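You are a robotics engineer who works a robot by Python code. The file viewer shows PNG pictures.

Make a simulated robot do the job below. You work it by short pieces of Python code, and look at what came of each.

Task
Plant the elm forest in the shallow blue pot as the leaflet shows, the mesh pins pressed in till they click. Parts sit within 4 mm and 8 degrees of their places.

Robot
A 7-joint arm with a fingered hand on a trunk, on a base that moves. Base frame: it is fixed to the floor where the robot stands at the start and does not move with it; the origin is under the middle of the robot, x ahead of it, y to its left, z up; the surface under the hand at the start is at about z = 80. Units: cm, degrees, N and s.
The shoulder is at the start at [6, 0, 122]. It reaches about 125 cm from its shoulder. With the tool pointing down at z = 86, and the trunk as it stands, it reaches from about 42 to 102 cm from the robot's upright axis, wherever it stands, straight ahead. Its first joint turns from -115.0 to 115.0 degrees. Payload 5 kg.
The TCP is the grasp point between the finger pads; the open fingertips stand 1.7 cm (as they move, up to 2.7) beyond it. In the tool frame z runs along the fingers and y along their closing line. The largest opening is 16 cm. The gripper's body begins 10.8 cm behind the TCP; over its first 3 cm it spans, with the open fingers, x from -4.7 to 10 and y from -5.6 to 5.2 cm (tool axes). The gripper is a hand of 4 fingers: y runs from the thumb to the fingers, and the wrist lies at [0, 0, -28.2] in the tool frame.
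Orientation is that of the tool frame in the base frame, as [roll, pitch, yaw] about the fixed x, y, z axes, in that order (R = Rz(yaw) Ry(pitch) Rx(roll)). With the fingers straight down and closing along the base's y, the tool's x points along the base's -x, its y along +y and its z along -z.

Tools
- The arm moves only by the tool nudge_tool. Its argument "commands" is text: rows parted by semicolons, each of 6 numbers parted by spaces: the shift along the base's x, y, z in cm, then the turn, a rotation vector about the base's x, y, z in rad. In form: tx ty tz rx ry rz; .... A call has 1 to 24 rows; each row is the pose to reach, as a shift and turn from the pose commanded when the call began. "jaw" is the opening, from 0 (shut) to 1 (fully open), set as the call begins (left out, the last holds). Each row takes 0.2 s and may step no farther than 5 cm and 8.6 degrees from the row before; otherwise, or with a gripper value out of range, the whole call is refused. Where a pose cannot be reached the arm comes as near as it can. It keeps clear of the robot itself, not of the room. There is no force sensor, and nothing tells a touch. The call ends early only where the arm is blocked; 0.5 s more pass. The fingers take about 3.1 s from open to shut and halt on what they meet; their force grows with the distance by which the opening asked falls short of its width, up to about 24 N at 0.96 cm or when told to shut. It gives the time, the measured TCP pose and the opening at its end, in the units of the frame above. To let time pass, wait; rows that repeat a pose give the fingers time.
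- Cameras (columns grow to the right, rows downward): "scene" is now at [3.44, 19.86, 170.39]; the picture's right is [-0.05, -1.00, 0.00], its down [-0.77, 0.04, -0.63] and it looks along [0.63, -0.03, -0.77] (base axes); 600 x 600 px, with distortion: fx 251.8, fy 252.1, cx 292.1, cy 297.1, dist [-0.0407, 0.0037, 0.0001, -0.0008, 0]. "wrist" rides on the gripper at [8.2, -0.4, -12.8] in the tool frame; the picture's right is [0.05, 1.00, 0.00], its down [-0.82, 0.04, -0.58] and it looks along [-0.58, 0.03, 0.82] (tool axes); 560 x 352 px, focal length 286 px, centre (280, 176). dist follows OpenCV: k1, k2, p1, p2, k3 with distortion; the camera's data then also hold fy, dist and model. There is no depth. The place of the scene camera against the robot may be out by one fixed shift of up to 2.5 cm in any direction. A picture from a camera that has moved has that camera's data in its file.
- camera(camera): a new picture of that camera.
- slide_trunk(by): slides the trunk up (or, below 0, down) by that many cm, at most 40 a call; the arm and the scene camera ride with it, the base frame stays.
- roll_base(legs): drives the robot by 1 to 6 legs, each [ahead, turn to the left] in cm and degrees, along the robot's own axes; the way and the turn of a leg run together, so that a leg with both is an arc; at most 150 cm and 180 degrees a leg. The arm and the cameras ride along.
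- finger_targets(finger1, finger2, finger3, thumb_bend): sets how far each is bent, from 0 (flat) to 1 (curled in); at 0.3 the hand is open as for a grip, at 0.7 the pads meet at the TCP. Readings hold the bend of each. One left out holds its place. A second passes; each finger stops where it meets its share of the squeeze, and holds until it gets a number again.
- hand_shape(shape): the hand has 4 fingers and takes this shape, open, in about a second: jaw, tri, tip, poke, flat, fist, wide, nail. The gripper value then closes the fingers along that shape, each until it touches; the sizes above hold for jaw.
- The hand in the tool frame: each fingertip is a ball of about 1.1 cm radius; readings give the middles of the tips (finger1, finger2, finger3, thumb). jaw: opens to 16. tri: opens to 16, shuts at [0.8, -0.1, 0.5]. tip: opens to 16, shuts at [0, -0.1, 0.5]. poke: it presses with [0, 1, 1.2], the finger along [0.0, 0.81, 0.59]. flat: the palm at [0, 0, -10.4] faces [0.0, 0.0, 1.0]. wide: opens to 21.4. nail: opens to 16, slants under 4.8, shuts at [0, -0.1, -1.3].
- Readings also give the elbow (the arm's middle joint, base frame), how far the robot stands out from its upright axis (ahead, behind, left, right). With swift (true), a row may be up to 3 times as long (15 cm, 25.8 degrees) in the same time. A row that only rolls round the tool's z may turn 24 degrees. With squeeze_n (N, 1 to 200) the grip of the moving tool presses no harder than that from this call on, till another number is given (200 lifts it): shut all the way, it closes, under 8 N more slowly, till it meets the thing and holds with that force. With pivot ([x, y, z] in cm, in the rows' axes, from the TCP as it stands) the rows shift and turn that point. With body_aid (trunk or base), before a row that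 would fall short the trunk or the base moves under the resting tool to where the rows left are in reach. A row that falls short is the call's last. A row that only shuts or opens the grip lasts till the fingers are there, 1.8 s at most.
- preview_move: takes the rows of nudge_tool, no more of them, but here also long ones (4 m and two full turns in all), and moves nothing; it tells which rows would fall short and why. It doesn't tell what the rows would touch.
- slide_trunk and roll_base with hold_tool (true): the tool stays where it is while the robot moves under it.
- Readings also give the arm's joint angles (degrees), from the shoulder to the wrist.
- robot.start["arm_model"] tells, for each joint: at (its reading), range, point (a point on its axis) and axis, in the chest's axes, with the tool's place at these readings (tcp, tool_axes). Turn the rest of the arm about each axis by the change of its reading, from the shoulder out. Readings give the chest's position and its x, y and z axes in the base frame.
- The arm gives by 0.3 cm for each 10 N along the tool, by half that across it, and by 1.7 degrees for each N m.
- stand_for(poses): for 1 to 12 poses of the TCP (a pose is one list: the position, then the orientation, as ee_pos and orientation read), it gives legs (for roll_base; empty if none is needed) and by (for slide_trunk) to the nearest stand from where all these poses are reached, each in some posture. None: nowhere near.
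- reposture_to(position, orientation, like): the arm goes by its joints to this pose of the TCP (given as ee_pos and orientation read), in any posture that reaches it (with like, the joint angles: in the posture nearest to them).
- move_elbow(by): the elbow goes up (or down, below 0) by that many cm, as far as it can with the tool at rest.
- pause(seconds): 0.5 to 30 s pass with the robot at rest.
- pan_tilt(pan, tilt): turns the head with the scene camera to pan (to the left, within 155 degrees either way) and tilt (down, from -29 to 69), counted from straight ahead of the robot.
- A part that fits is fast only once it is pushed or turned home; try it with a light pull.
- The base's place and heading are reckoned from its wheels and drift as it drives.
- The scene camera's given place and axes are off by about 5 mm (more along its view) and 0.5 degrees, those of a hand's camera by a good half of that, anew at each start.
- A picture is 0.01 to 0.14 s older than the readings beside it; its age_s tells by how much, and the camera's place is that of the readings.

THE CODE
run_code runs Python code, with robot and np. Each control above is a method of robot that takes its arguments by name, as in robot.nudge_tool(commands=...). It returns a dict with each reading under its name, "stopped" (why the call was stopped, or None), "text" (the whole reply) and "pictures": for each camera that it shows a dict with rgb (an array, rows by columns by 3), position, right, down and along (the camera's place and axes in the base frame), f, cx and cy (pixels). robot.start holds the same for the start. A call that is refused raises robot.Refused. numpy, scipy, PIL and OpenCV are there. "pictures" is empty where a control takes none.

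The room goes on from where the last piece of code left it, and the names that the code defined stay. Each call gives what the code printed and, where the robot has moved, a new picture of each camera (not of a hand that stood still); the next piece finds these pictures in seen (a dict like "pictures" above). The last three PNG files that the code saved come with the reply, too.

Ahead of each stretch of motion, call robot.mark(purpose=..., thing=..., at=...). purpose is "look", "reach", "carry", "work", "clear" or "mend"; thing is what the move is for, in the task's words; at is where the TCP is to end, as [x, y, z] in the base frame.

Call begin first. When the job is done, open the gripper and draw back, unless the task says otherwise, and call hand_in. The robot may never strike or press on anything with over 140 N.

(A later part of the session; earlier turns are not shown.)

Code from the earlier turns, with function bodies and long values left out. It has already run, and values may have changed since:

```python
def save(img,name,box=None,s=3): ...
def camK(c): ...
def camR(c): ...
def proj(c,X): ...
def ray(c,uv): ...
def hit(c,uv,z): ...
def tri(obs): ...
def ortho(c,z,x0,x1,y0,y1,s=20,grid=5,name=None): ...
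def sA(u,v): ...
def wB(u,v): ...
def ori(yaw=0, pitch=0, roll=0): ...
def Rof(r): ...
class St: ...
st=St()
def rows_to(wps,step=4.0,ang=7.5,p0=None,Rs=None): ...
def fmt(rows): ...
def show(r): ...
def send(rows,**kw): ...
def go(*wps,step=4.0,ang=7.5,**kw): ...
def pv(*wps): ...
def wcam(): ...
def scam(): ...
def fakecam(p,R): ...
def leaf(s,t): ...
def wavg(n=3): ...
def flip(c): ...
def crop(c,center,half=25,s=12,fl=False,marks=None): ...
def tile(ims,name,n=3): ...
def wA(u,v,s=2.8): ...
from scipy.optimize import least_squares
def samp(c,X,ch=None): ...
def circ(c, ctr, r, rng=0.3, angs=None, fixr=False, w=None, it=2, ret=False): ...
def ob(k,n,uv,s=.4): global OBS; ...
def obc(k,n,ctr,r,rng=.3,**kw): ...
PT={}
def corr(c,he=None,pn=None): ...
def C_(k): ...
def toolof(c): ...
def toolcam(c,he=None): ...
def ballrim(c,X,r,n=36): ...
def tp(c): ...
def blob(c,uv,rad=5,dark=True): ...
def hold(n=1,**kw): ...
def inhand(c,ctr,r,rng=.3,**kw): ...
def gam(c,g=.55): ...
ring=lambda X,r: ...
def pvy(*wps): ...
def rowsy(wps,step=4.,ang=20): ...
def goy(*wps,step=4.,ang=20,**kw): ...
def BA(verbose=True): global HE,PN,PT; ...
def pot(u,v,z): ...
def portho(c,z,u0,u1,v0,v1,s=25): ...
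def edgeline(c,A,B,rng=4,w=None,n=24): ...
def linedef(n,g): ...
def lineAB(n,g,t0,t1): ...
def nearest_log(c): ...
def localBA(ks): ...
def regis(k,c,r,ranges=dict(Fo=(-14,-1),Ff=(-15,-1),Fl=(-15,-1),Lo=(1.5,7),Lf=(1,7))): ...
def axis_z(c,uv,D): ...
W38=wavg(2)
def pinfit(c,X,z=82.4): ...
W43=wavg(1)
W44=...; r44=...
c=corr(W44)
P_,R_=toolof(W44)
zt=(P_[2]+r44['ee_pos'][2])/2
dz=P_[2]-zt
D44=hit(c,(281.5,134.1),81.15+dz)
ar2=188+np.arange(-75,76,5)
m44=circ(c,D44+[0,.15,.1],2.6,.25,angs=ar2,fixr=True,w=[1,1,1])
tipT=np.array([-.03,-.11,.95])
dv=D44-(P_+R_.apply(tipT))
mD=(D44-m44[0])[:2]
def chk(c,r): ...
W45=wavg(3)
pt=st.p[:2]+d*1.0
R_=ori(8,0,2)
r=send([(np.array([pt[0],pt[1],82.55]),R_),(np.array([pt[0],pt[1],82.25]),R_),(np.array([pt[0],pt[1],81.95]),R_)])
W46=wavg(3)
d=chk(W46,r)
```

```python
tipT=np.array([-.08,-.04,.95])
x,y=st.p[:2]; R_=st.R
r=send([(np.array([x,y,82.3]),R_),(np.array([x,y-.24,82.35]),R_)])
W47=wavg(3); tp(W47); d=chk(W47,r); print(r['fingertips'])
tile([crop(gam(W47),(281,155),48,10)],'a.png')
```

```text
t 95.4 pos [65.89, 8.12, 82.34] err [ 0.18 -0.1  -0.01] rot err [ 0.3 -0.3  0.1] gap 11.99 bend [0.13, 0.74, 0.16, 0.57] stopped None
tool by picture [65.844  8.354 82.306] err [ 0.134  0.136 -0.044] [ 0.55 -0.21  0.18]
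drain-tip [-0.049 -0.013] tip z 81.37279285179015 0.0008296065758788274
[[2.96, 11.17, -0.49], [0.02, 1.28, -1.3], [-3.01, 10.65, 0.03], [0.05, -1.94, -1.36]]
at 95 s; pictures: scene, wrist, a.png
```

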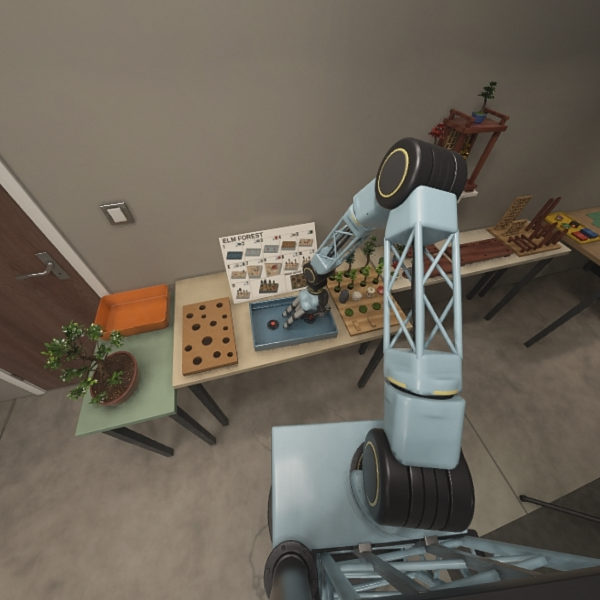

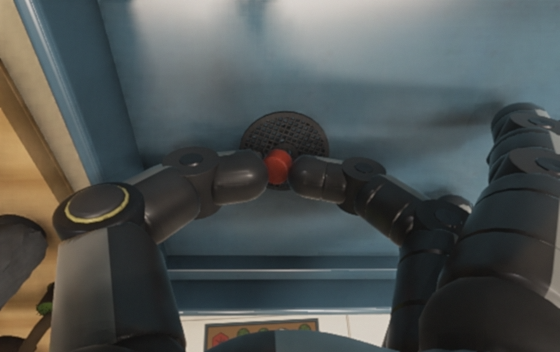

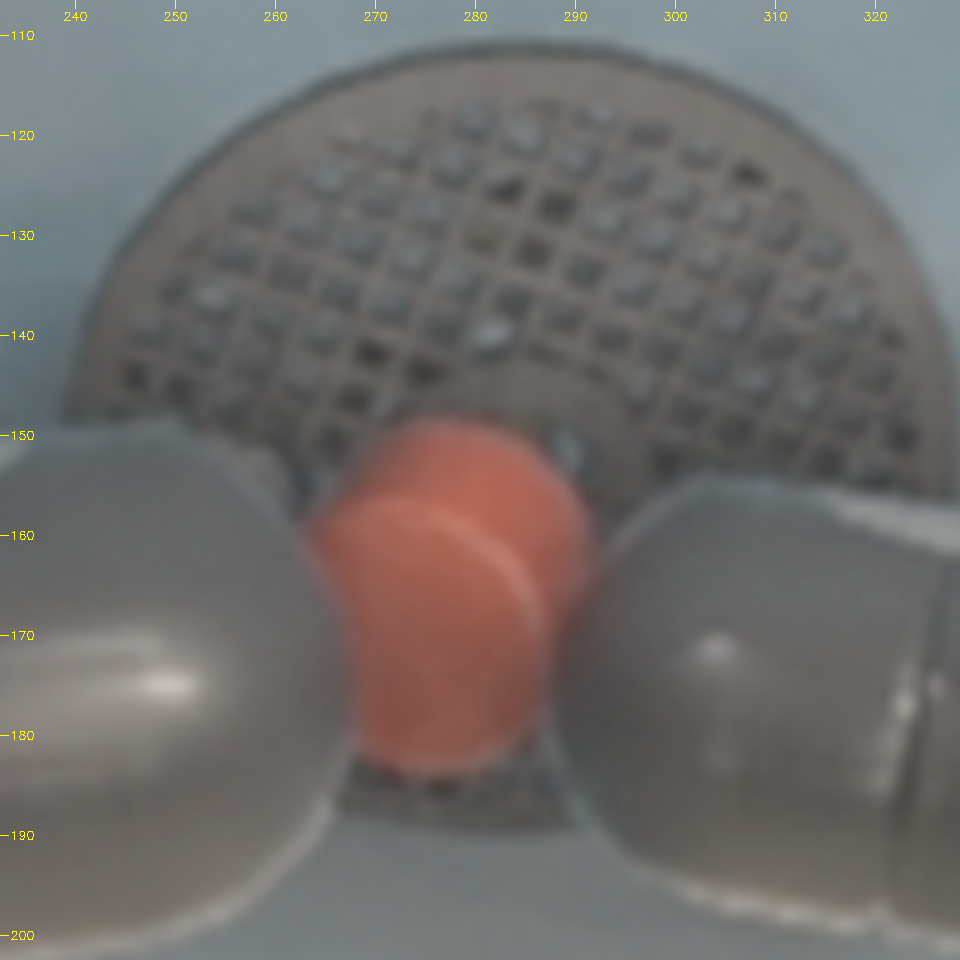

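```python
def cylfit(c,top,bot,x0,r=.8,h=.8):
    t=toolcam(c); A_=np.radians(np.arange(0,360,2))
    def rings(x):
        ax=np.array([x[3],x[4],1.]);ax/=np.linalg.norm(ax);e1=np.cross(ax,[0,1,0]);e1/=np.linalg.norm(e1);e2=np.cross(ax,e1)
        Rg=x[:3]+r*(np.cos(A_)[:,None]*e1+np.sin(A_)[:,None]*e2); return proj(t,Rg),proj(t,Rg+h*ax),ax
    def dist(P_,Q):
        D=Q[None]-np.array(P_)[:,None]; k=np.linalg.norm(D,axis=2).argmin(1); T=Q[(k+1)%len(Q)]-Q[k-1]; T/=np.linalg.norm(T,axis=1)[:,None]
        d=D[np.arange(len(k)),k]; return d[:,0]*T[:,1]-d[:,1]*T[:,0]
    def f(x):
        a_,b_,_=rings(x); return np.r_[dist(top,a_)/.5,dist(bot,b_)/.5,(x[2]-x0[2])/.12]
    s=least_squares(f,x0); a_,b_,ax=rings(s.x); return s.x[:3],ax,np.r_[a_[::8],b_[::8]],np.abs(s.fun).mean()
top=[(263,159.5),(267,157),(272,156.2),(277,157),(282,160.3),(285.5,165),(287.2,171),(286.3,177.5),(283,182),(277,184.3),(271,183)]
bot=[(268,152),(273,148.8),(278,148.3),(283,149.8),(288,153.7),(291,159),(291.8,163)]
Tc,ax,mk,res=cylfit(W47,top,bot,np.array([0,-.45,-.7,0,.3])); print(Tc,ax,np.degrees(np.arctan2(ax[:2],ax[2])),res)
tipT=Tc+1.78*ax; print(tipT); d=chk(W47,r)
tile([crop(gam(W47),(281,165),36,14,marks=np.r_[mk,[proj(toolcam(W47),tipT)]])],'a.png')
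```

```text
[ 0.165 -0.471 -0.971] [-0.031  0.321  0.947] [-1.881 18.744] 1.1677159177496852
[0.11  0.1   0.714]
drain-tip [ 0.158 -0.114] tip z 81.61416048090305 0.0008296065758788274
at 95 s; pictures: a.png
```

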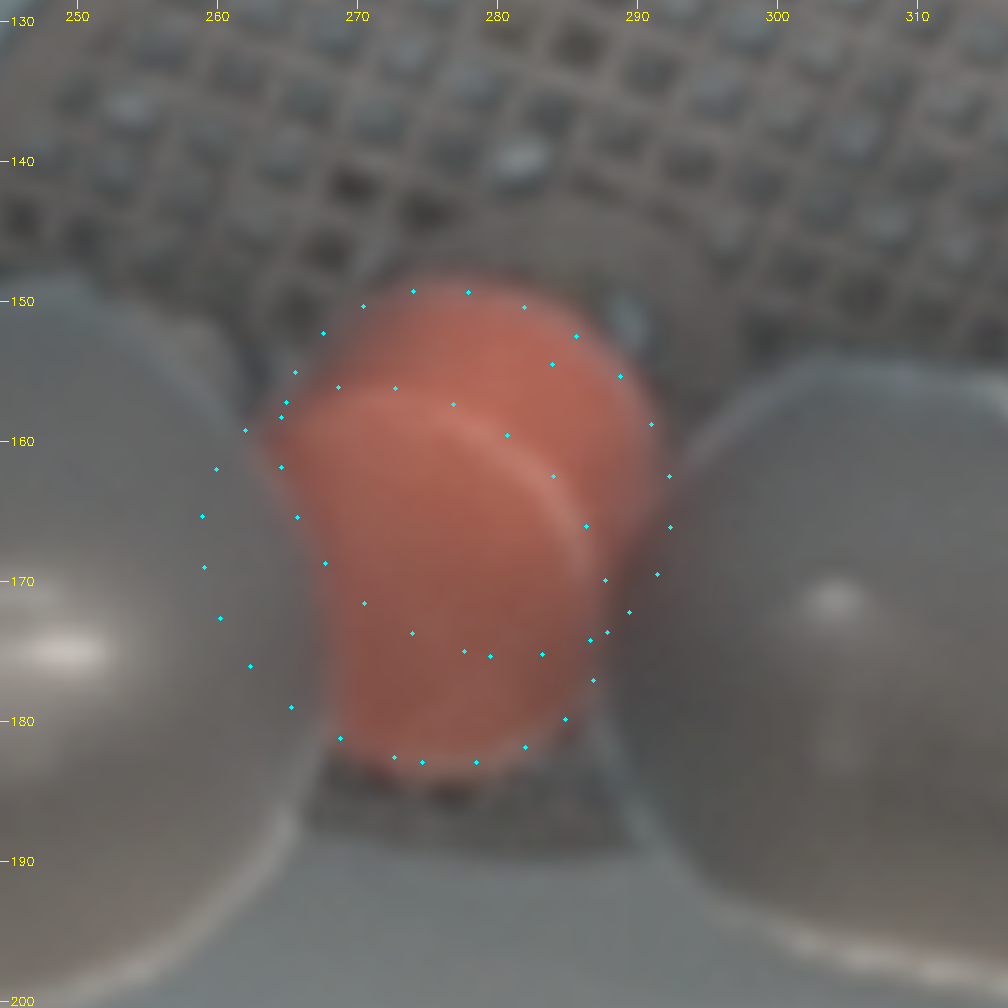

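```python
robot.mark(purpose='mend',thing='second mesh pin',at=[65.85,8.5,81.6])
tipT=np.array([-.07,.12,.98])
x,y=st.p[:2]; R_=st.R
r=send([(np.array([x-.03,y-.14,82.3]),R_),(np.array([x-.03,y-.14,81.95]),R_)])
W48=wavg(3); tp(W48); d=chk(W48,r); print(r['fingertips'])
tile([crop(gam(c),(281,160),48,9) for c in (W47,W48)],'a.png')
```

```text
t 96.2 pos [65.79, 8.06, 81.88] err [ 0.11 -0.02 -0.07] rot err [ 0.3 -0.3  0.1] gap 11.99 bend [0.13, 0.74, 0.16, 0.57] stopped None
tool by picture [65.787  8.059 82.061] err [ 0.107 -0.019  0.111] [ 0.48 -0.34  0.04]
drain-tip [ 0.055 -0.18 ] tip z 80.99717068962252 0.00648546447204712
[[2.96, 11.17, -0.49], [0.02, 1.28, -1.3], [-3.01, 10.65, 0.03], [0.05, -1.94, -1.36]]
at 96 s; pictures: scene, wrist, a.png
```

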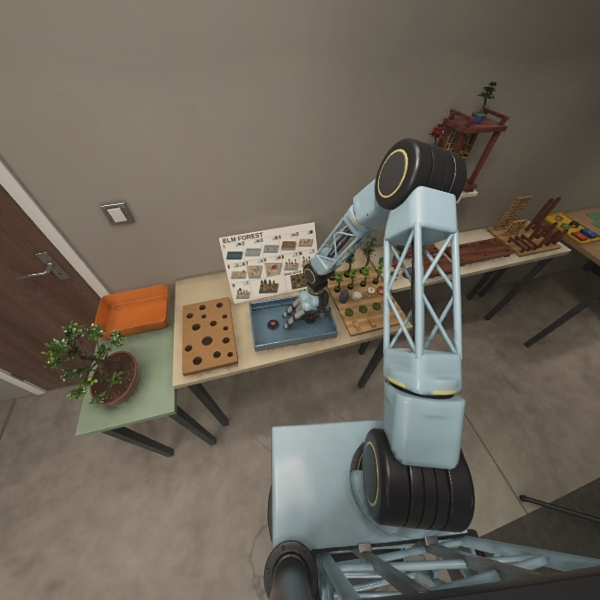

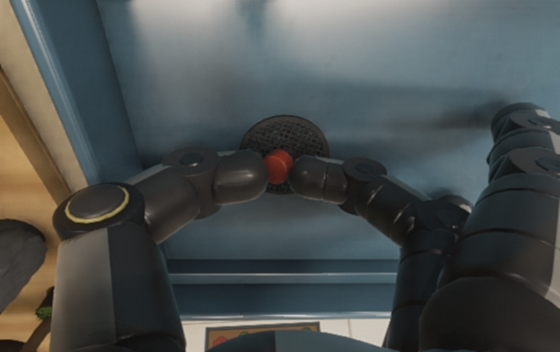

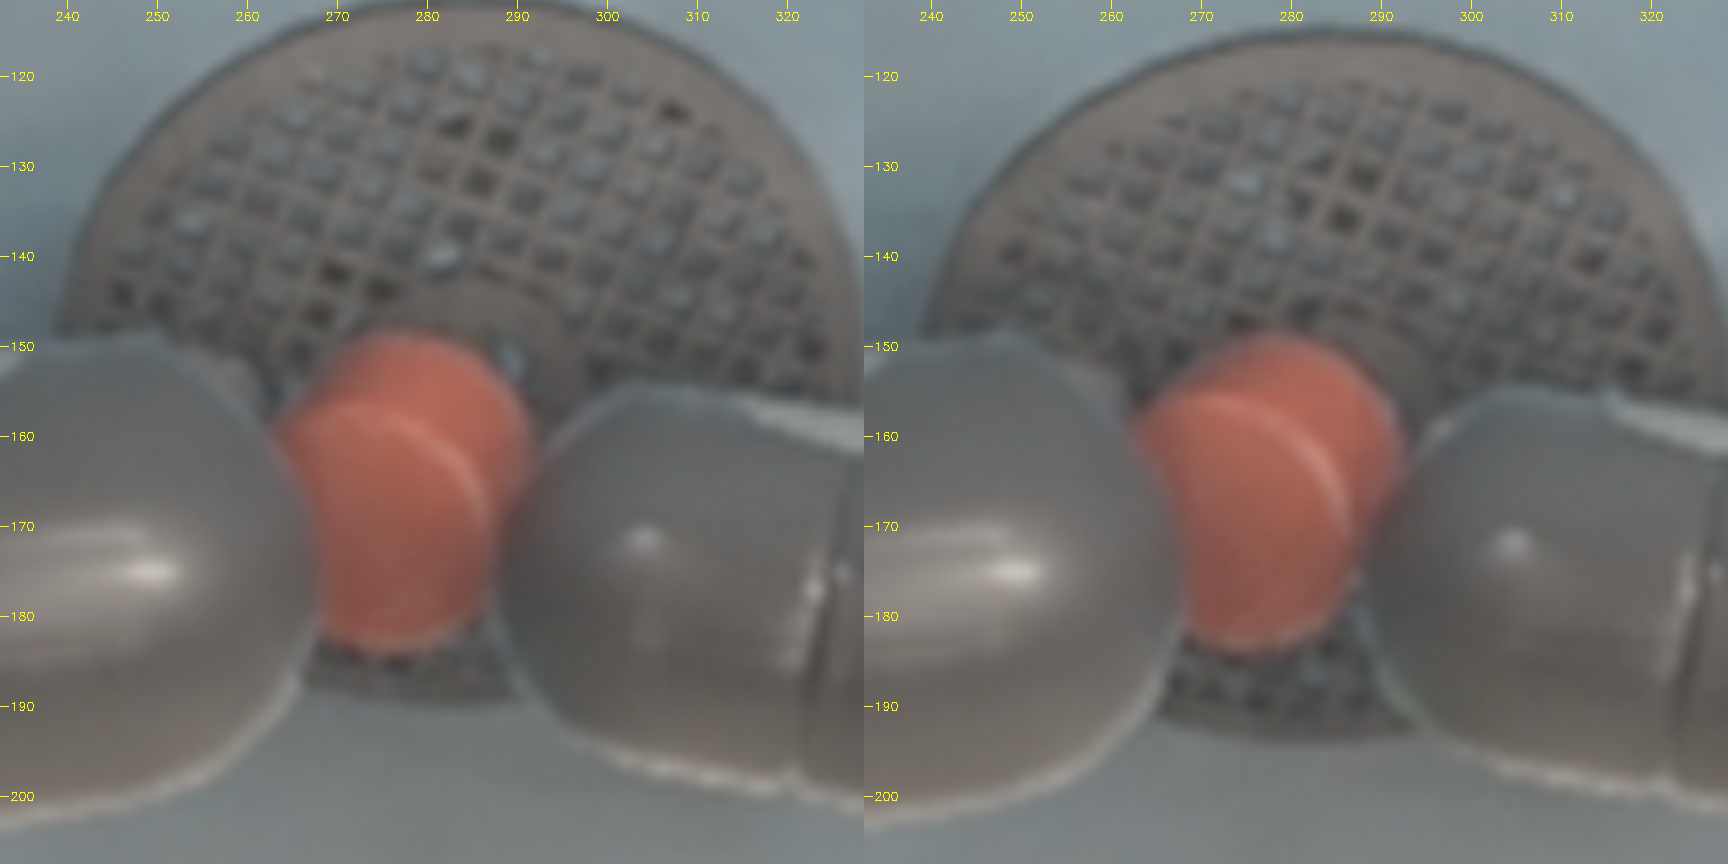

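```python
x,y=st.p[:2]; R_=st.R
r=send([(np.array([x,y+.15,81.85]),R_),(np.array([x-.02,y+.32,81.75]),R_)])
W49=wavg(3); tp(W49); d=chk(W49,r); print(r['fingertips'])
tile([crop(gam(c),(281,160),48,9) for c in (W48,W49)],'a.png')
```

```text
t 96.8 pos [65.77, 8.1, 81.84] err [ 0.11 -0.3   0.09] rot err [ 0.2 -0.3  0. ] gap 12.77 bend [0.06, 0.74, 0.16, 0.57] stopped None
tool by picture [65.718  8.136 81.835] err [ 0.058 -0.261  0.085] [ 0.41 -0.31  0.13]
drain-tip [ 0.037 -0.225] tip z 80.86397662882997 0.005155460613329055
[[3.07, 12.02, -1.07], [0.02, 1.28, -1.3], [-3.01, 10.65, 0.03], [-0.03, -2.0, -1.5]]
at 97 s; pictures: scene, wrist, a.png
```

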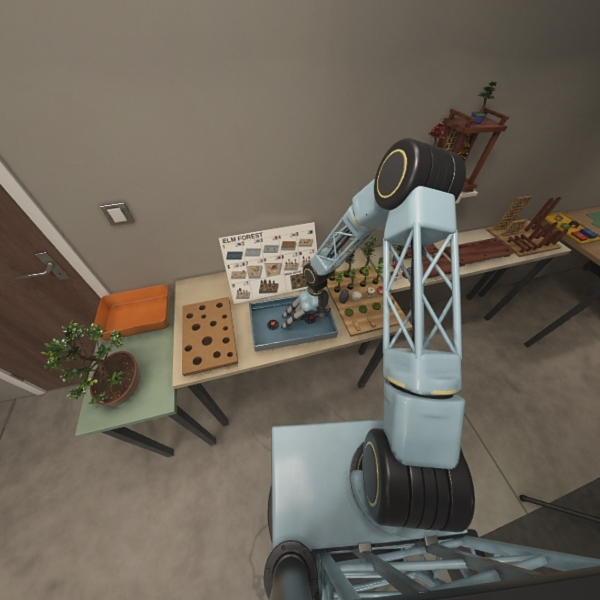

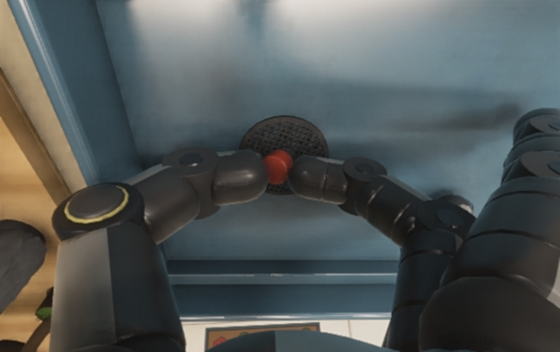

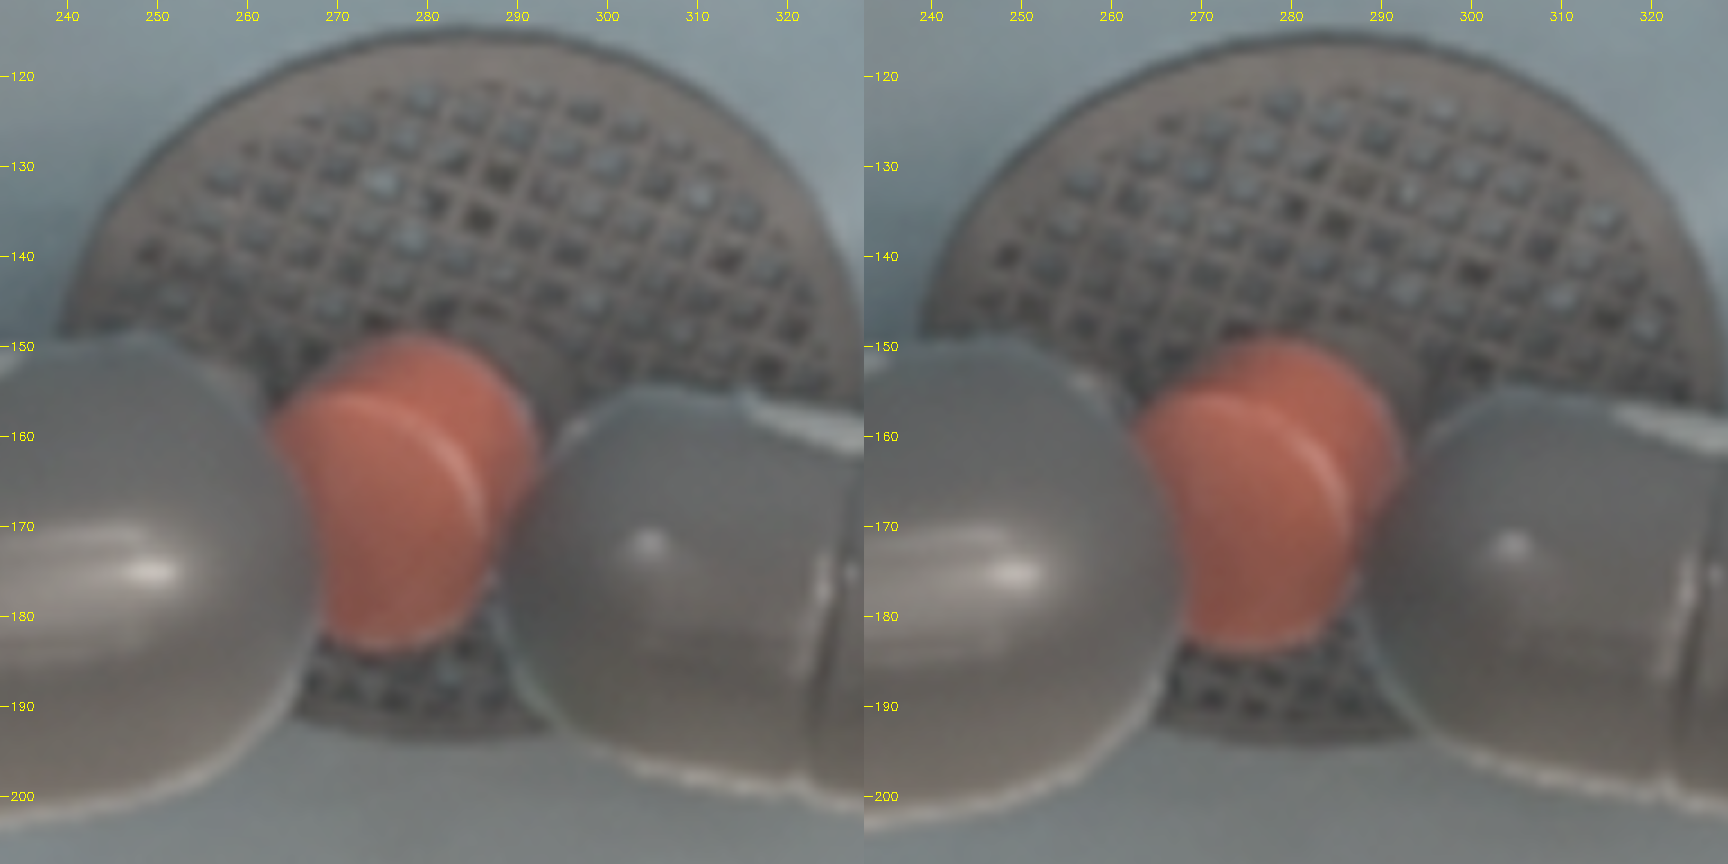

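```python
x,y=st.p[:2]; R_=st.R
r=send([(np.array([x,y+.15,81.75]),R_),(np.array([x-.02,y+.3,81.72]),R_)])
W50=wavg(3); tp(W50); d=chk(W50,r); print(r['fingertips'])
tile([crop(gam(c),(281,160),48,9) for c in (W49,W50)],'a.png')
```

```text
t 97.5 pos [65.73, 8.32, 81.99] err [ 0.09 -0.38  0.27] rot err [ 0.1 -0.3  0.1] gap 13.28 bend [0.02, 0.74, 0.16, 0.56] stopped None
tool by picture [65.801  8.37  82.049] err [ 0.161 -0.328  0.329] [ 0.3  -0.3  -0.03]
drain-tip [ 0.095 -0.346] tip z 81.0455569999084 0.0006884843091987669
[[2.96, 12.46, -1.37], [-0.05, 1.21, -1.32], [-3.01, 10.65, 0.03], [0.02, -2.11, -1.53]]
at 98 s; pictures: scene, wrist, a.png
```

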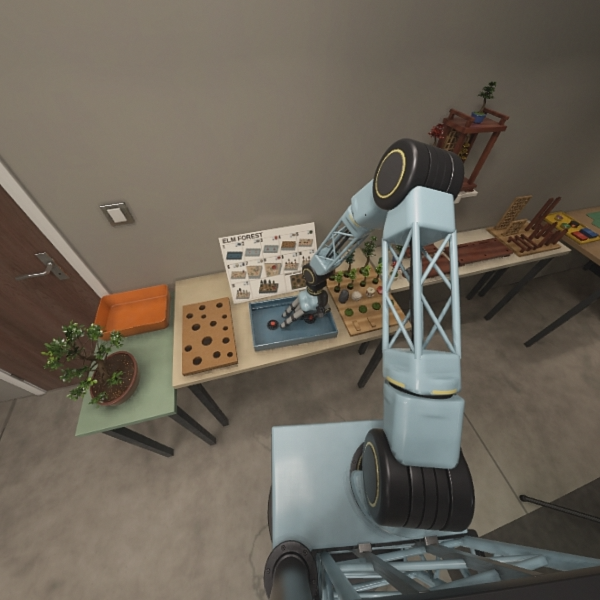

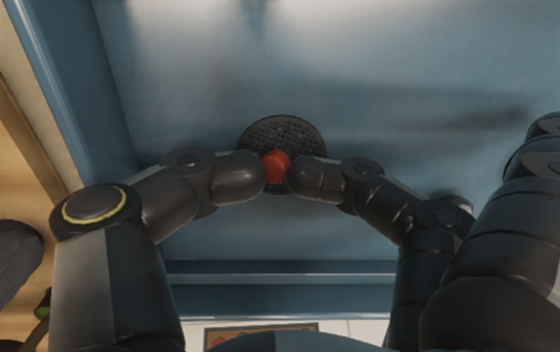

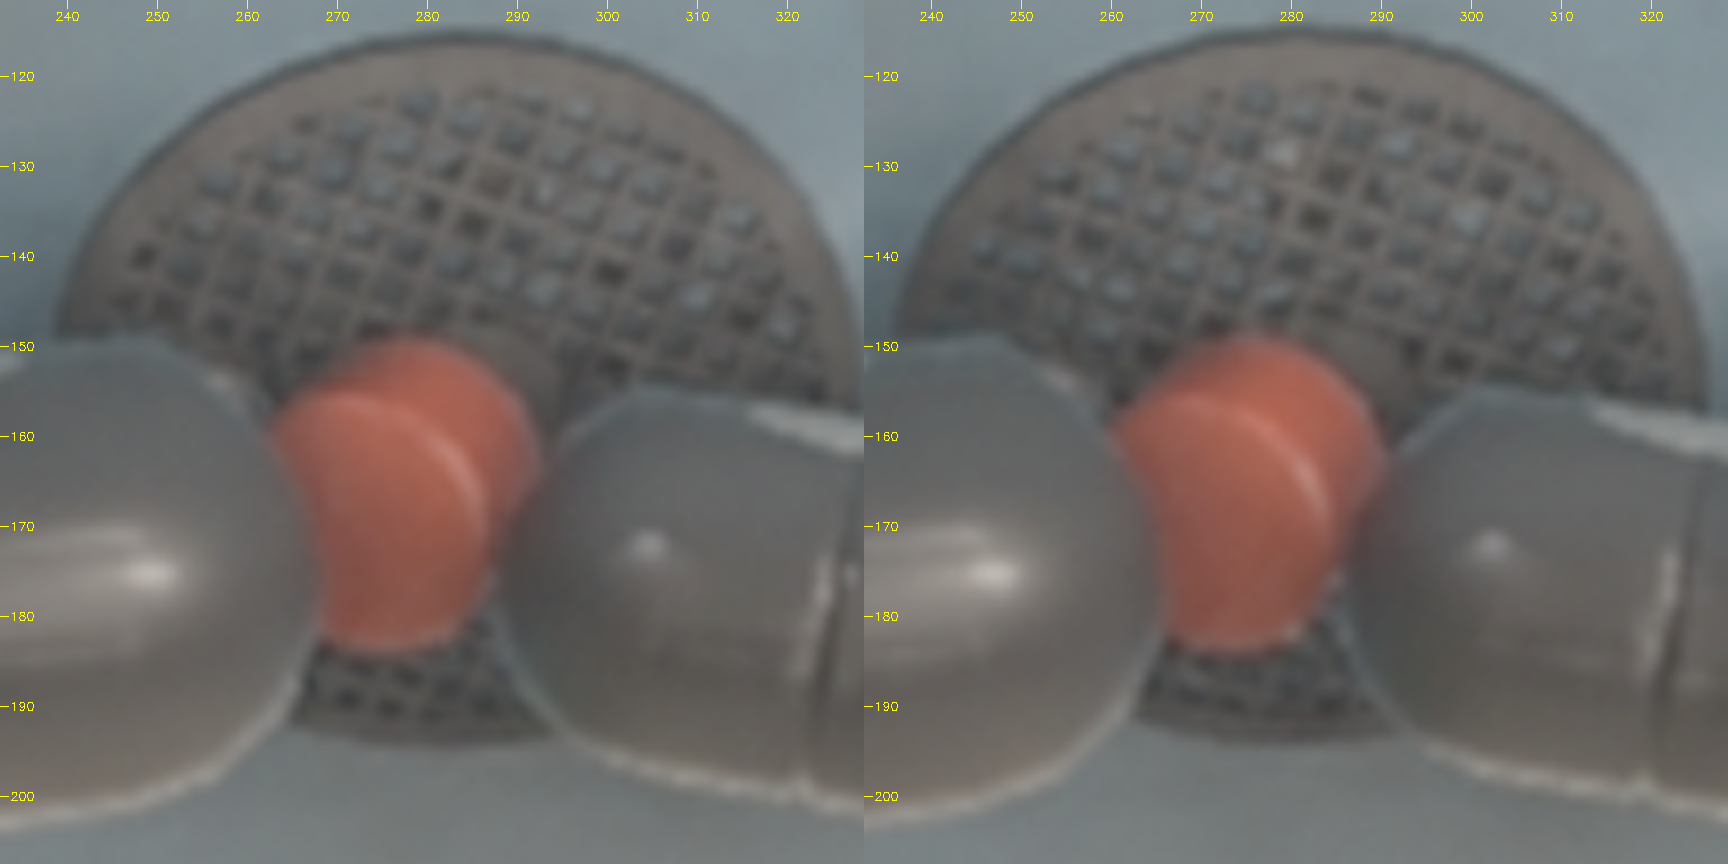

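```python
r=send([(np.array([65.66,8.35,81.9]),st.R),(np.array([65.68,8.05,82.05]),st.R)])
r=robot.finger_targets(finger1=0,finger3=0); show(r); print(r['fingertips'])
W51=wavg(3); tp(W51); d=chk(W51,r)
tile([crop(gam(c),(281,160),48,9) for c in (W50,W51)],'a.png')
```

```text
t 98.4 pos [65.81, 8.18, 82.08] err [0.13 0.13 0.03] rot err [ 0.2 -0.3  0.2] gap 13.37 bend [0.0, 0.73, 0.16, 0.57] stopped None
t 99.3 pos [65.8, 8.15, 82.09] err [0.12 0.1  0.04] rot err [ 0.2 -0.3  0.2] gap 13.41 bend [0.0, 0.73, 0.16, 0.57] stopped None
[[2.95, 12.61, -1.6], [0.0, 1.29, -1.3], [-3.01, 10.65, 0.03], [0.0, -2.02, -1.53]]
tool by picture [65.854  8.183 82.005] err [ 0.174  0.133 -0.045] [ 0.48 -0.29  0.13]
drain-tip [ 0.086 -0.17 ] tip z 81.07414890065841 0.0012655965720718143
at 99 s; pictures: scene, wrist, a.png
```

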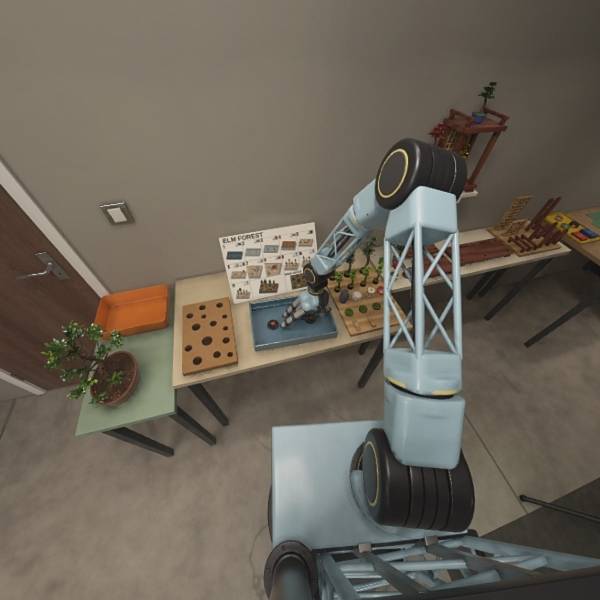

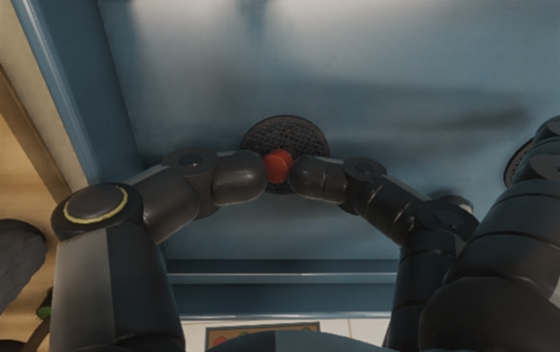

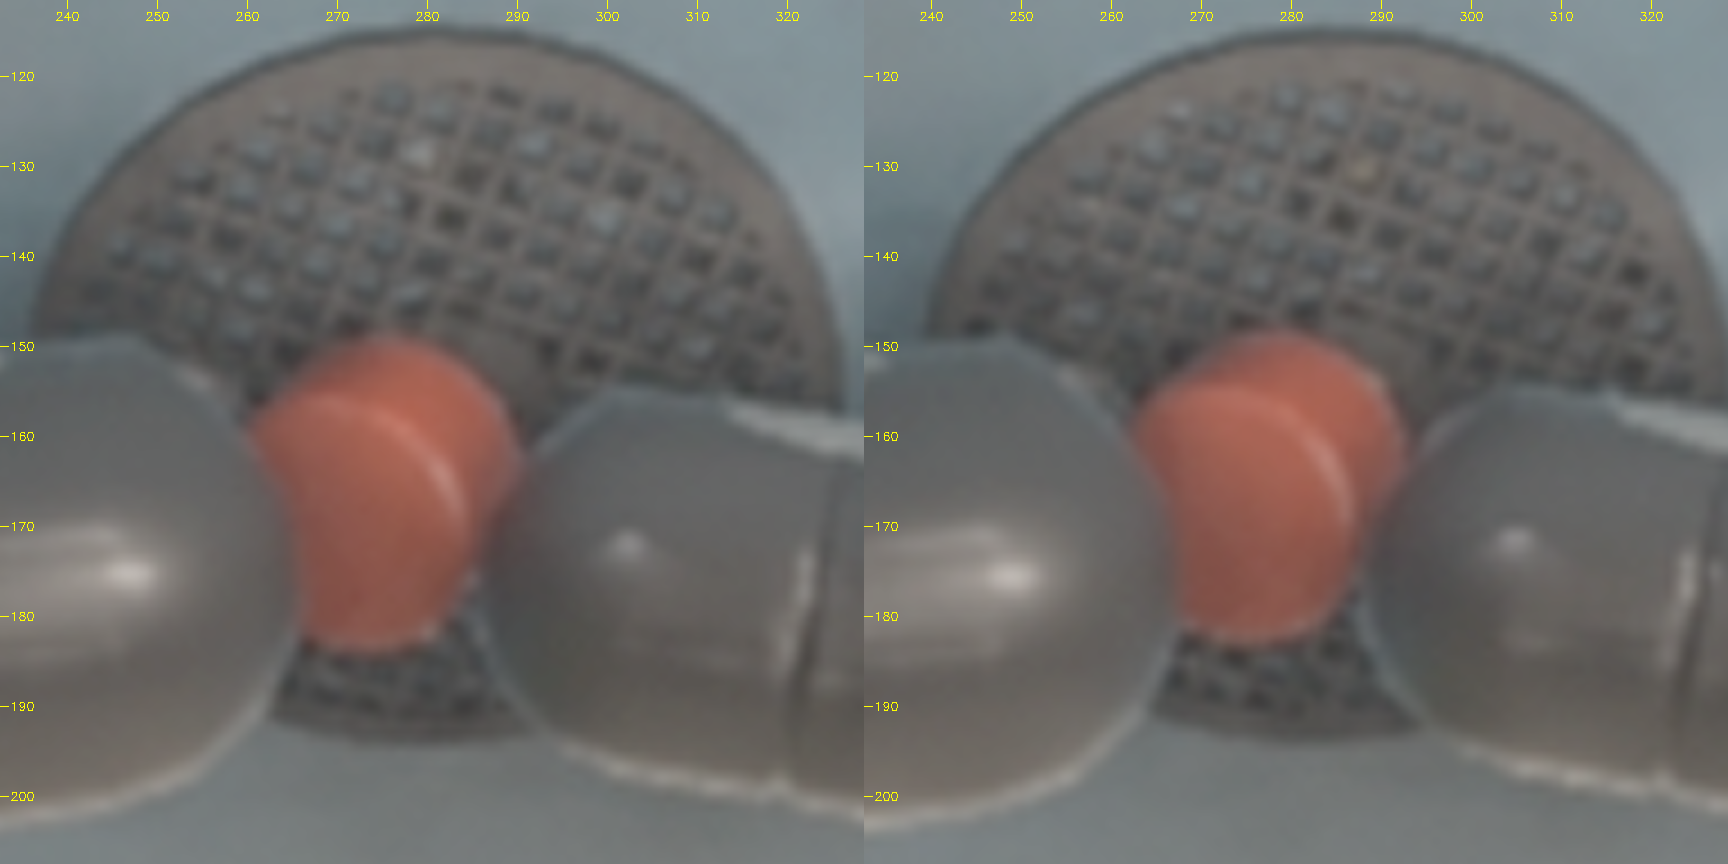

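```python
r=send([(np.array([65.68,8.25,81.85]),st.R)])
r=send([(np.array([65.68,8.25,81.9]),st.R)]*2,jaw=.088,squeeze_n=10); print(r['fingertips'])
W52=wavg(3); tp(W52); d=chk(W52,r)
tile([crop(gam(c),(281,160),48,9) for c in (W51,W52)],'a.png')
```

```text
t 99.7 pos [65.8, 8.17, 82.06] err [ 0.12 -0.08  0.21] rot err [ 0.2 -0.3  0.2] gap 13.45 bend [0.0, 0.74, 0.16, 0.57] stopped None
t 100.6 pos [65.8, 8.2, 81.87] err [ 0.12 -0.05 -0.03] rot err [ 0.1 -0.3  0.1] gap 1.38 bend [0.0, 0.73, 0.18, 0.55] stopped None
[[2.95, 12.61, -1.6], [0.0, 1.54, -1.31], [-3.05, 10.41, 0.04], [0.0, -2.22, -1.46]]
tool by picture [65.802  8.124 81.806] err [ 0.122 -0.126 -0.094] [ 0.52 -0.29  0.15]
drain-tip [ 0.057 -0.2  ] tip z 80.86450351834154 0.00545225367233293
at 101 s; pictures: scene, wrist, a.png
```

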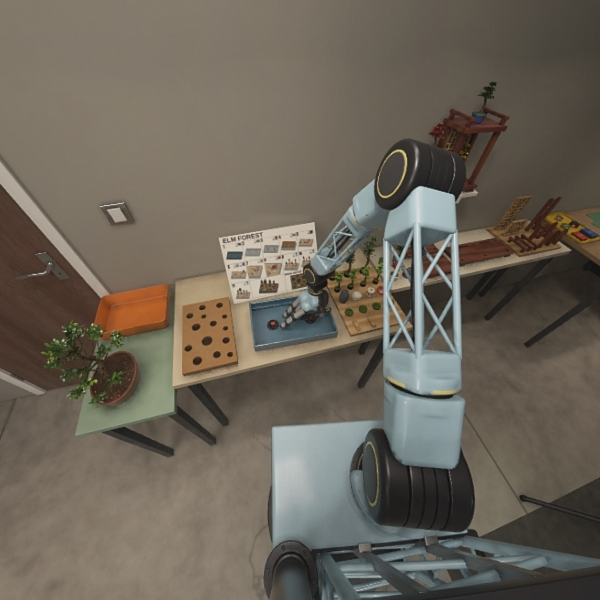

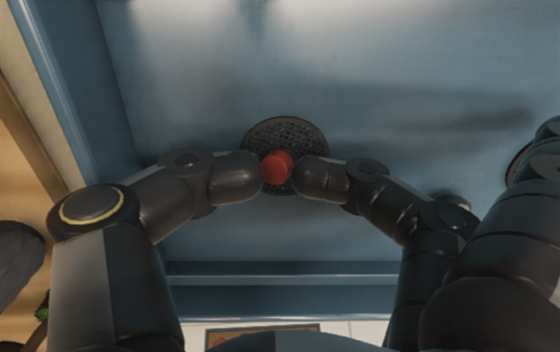

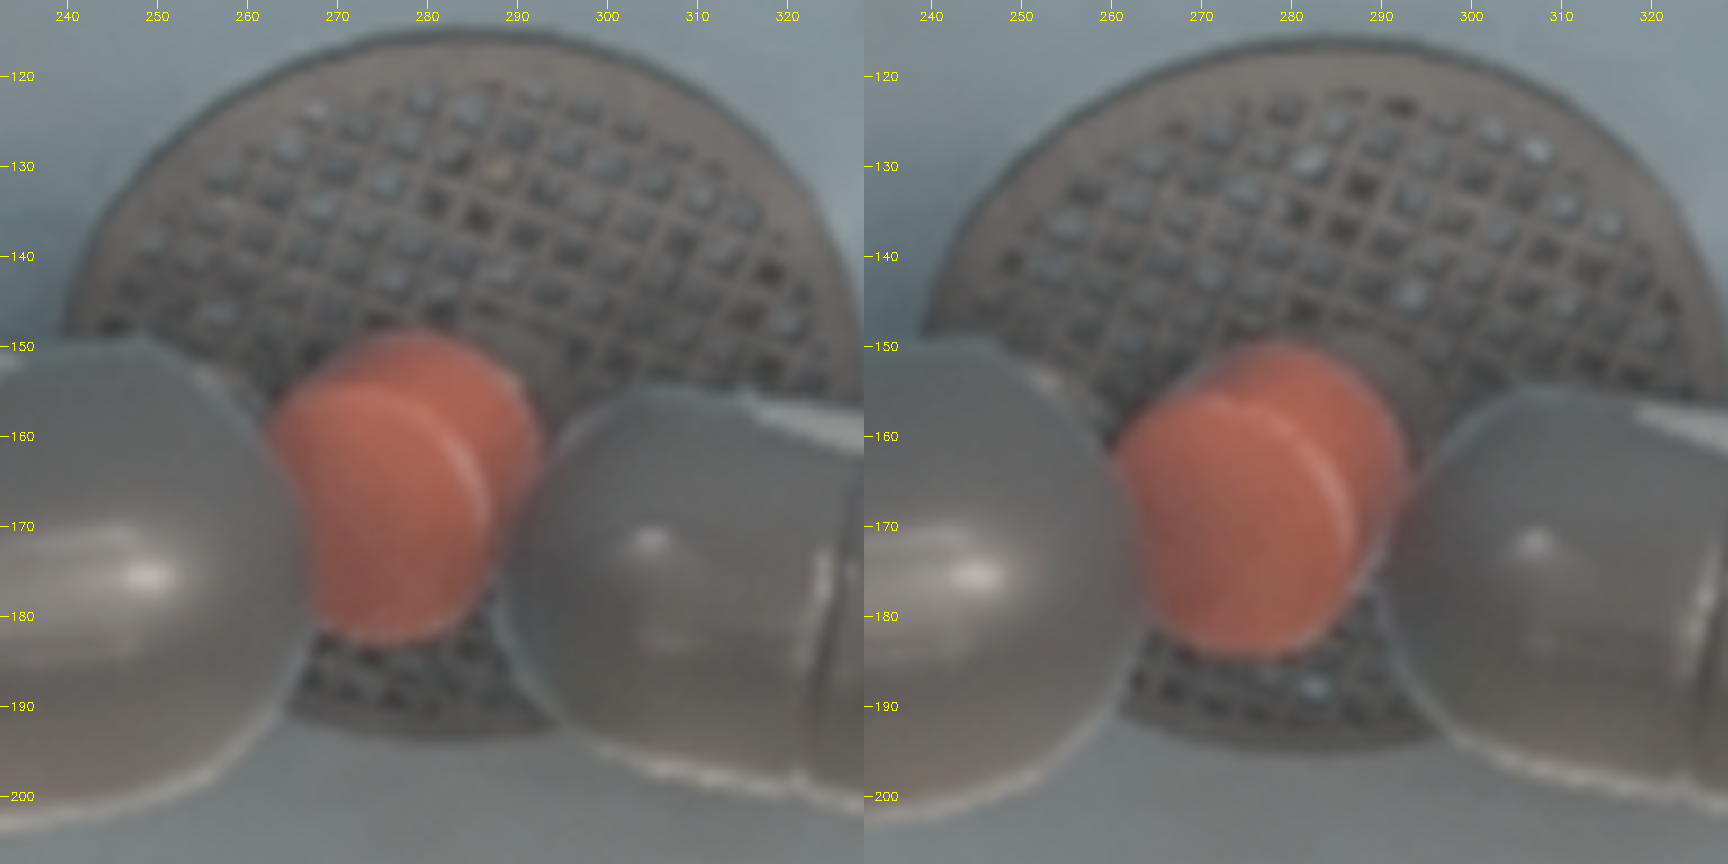

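```python
r=send([(np.array([65.68,8.45,82.0]),st.R),(np.array([65.68,8.65,82.15]),st.R)]); print(r['fingertips'])
W53=wavg(3); tp(W53); d=chk(W53,r)
tile([crop(gam(c),(281,160),48,9) for c in (W52,W53)],'a.png')
```

```text
t 101.5 pos [65.77, 8.53, 82.14] err [ 0.09 -0.12 -0.01] rot err [ 0.1 -0.3  0.2] gap 1.42 bend [0.0, 0.73, 0.17, 0.55] stopped None
[[2.95, 12.61, -1.6], [0.0, 1.54, -1.31], [-2.98, 10.66, 0.09], [0.0, -2.22, -1.46]]
tool by picture [65.781  8.424 82.109] err [ 0.101 -0.226 -0.041] [ 0.49 -0.31  0.07]
drain-tip [-0.    -0.568] tip z 81.15075282574678 0.008649214043565223
at 102 s; pictures: scene, wrist, a.png
```

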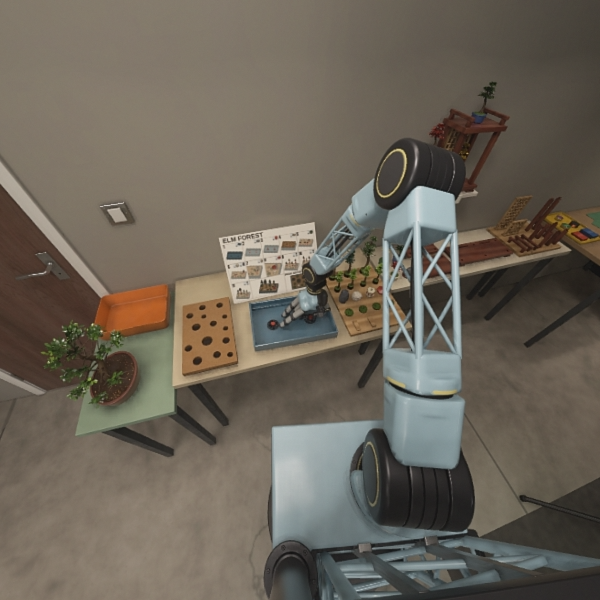

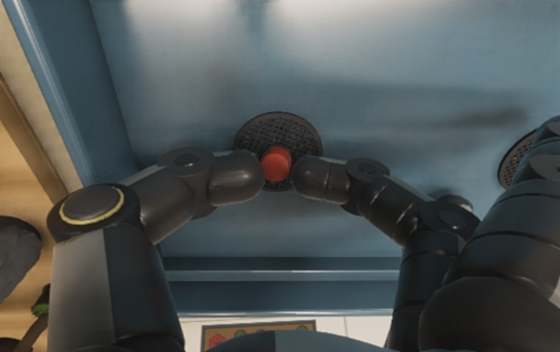

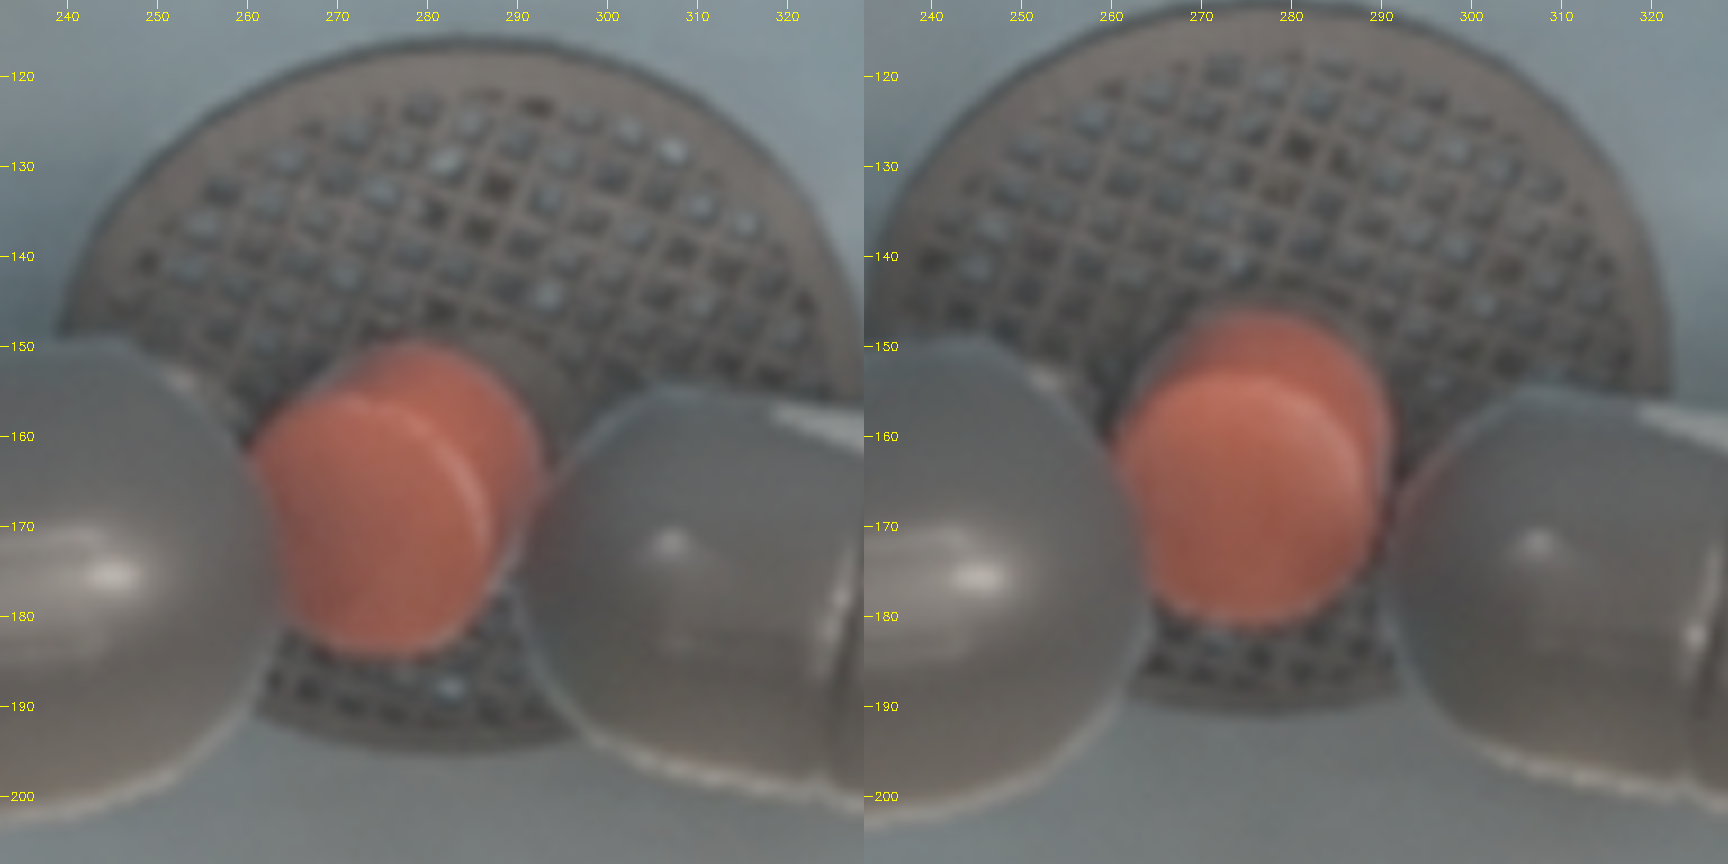

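```python
robot.mark(purpose='work',thing='second mesh pin',at=[65.85,8.5,82])
r=send([(np.array([65.7,8.8,82.3]),st.R),(np.array([65.7,8.8,82.7]),st.R),(np.array([65.74,8.55,83.3]),st.R)])
W54=wavg(2); tp(W54)
c=corr(W54); q=pinfit(W54,hit(c,(277,155),82.6),82.6); print(q)
tile([crop(gam(W54),(281,150),48,9,marks=proj(c,ring(q[0],.8)))],'a.png')
```

```text
t 102.7 pos [65.87, 8.44, 83.31] err [ 0.13 -0.11  0.01] rot err [ 0.1 -0.3  0.2] gap 1.37 bend [0.0, 0.72, 0.09, 0.56] stopped None
tool by picture [65.909  8.532 83.316] err [ 0.169 -0.018  0.016] [ 0.46 -0.23  0.17]
(array([66.044,  8.194, 82.6  ]), 0.8, np.float64(0.06910164396668295))
at 103 s; pictures: scene, wrist, a.png
```

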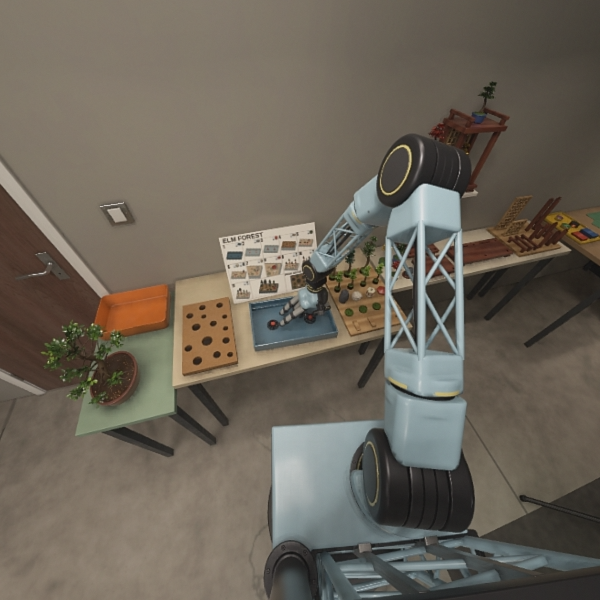

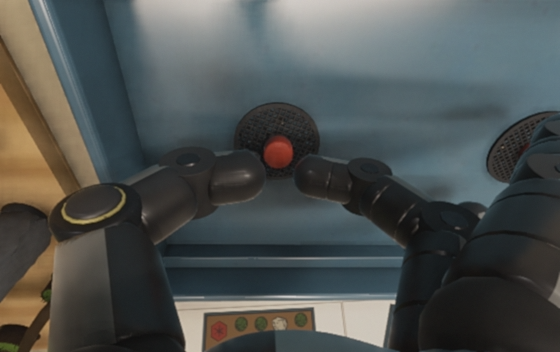

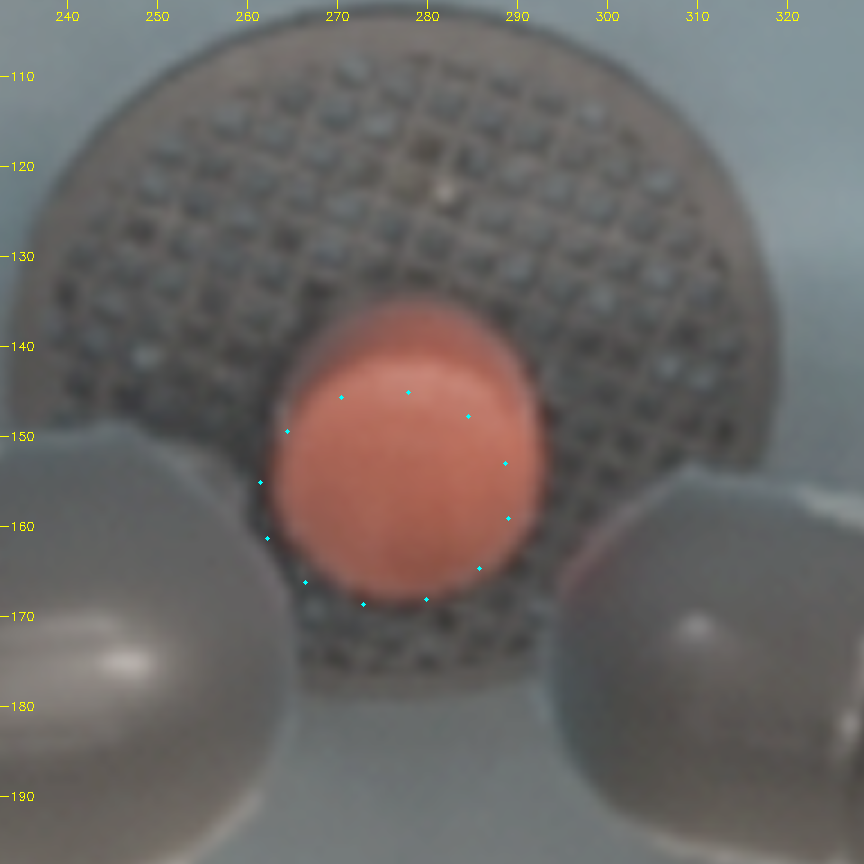

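```python
R_=st.R; x,y=65.72,8.5
r=send([(np.array([x,y,83.3]),R_)]*2,jaw=0,squeeze_n=24)
r=robot.finger_targets(finger1=0,finger3=0); show(r)
r=send([(np.array([x,y,z]),R_) for z in (82.9,82.5,82.1,81.7,81.3,80.95)]); print(r['fingertips'])
W55=wavg(2); tp(W55)
tile([crop(gam(c),(281,150),48,9) for c in (W38,W55)],'a.png')
```

```text
t 104.2 pos [65.79, 8.5, 83.34] err [0.07 0.   0.04] rot err [ 0.1 -0.3  0.2] gap 0.02 bend [0.08, 0.76, 0.09, 0.86] stopped None
t 105.5 pos [65.79, 8.5, 83.34] err [0.07 0.   0.04] rot err [ 0.1 -0.3  0.2] gap 12.56 bend [0.0, 0.76, 0.0, 0.86] stopped None
t 107.0 pos [65.83, 8.44, 82.0] err [ 0.11 -0.06  1.05] rot err [-0.2 -0.1  0.1] gap 12.53 bend [0.0, 0.77, 0.0, 0.88] stopped None
[[2.98, 12.67, -1.72], [-0.02, 0.48, -1.34], [-2.95, 12.68, -1.59], [-0.01, -0.99, -1.72]]
tool by picture [66.024  8.476 81.973] err [ 0.304 -0.024  1.023] [-0.02 -0.12  0.18]
at 107 s; pictures: scene, wrist, a.png
```

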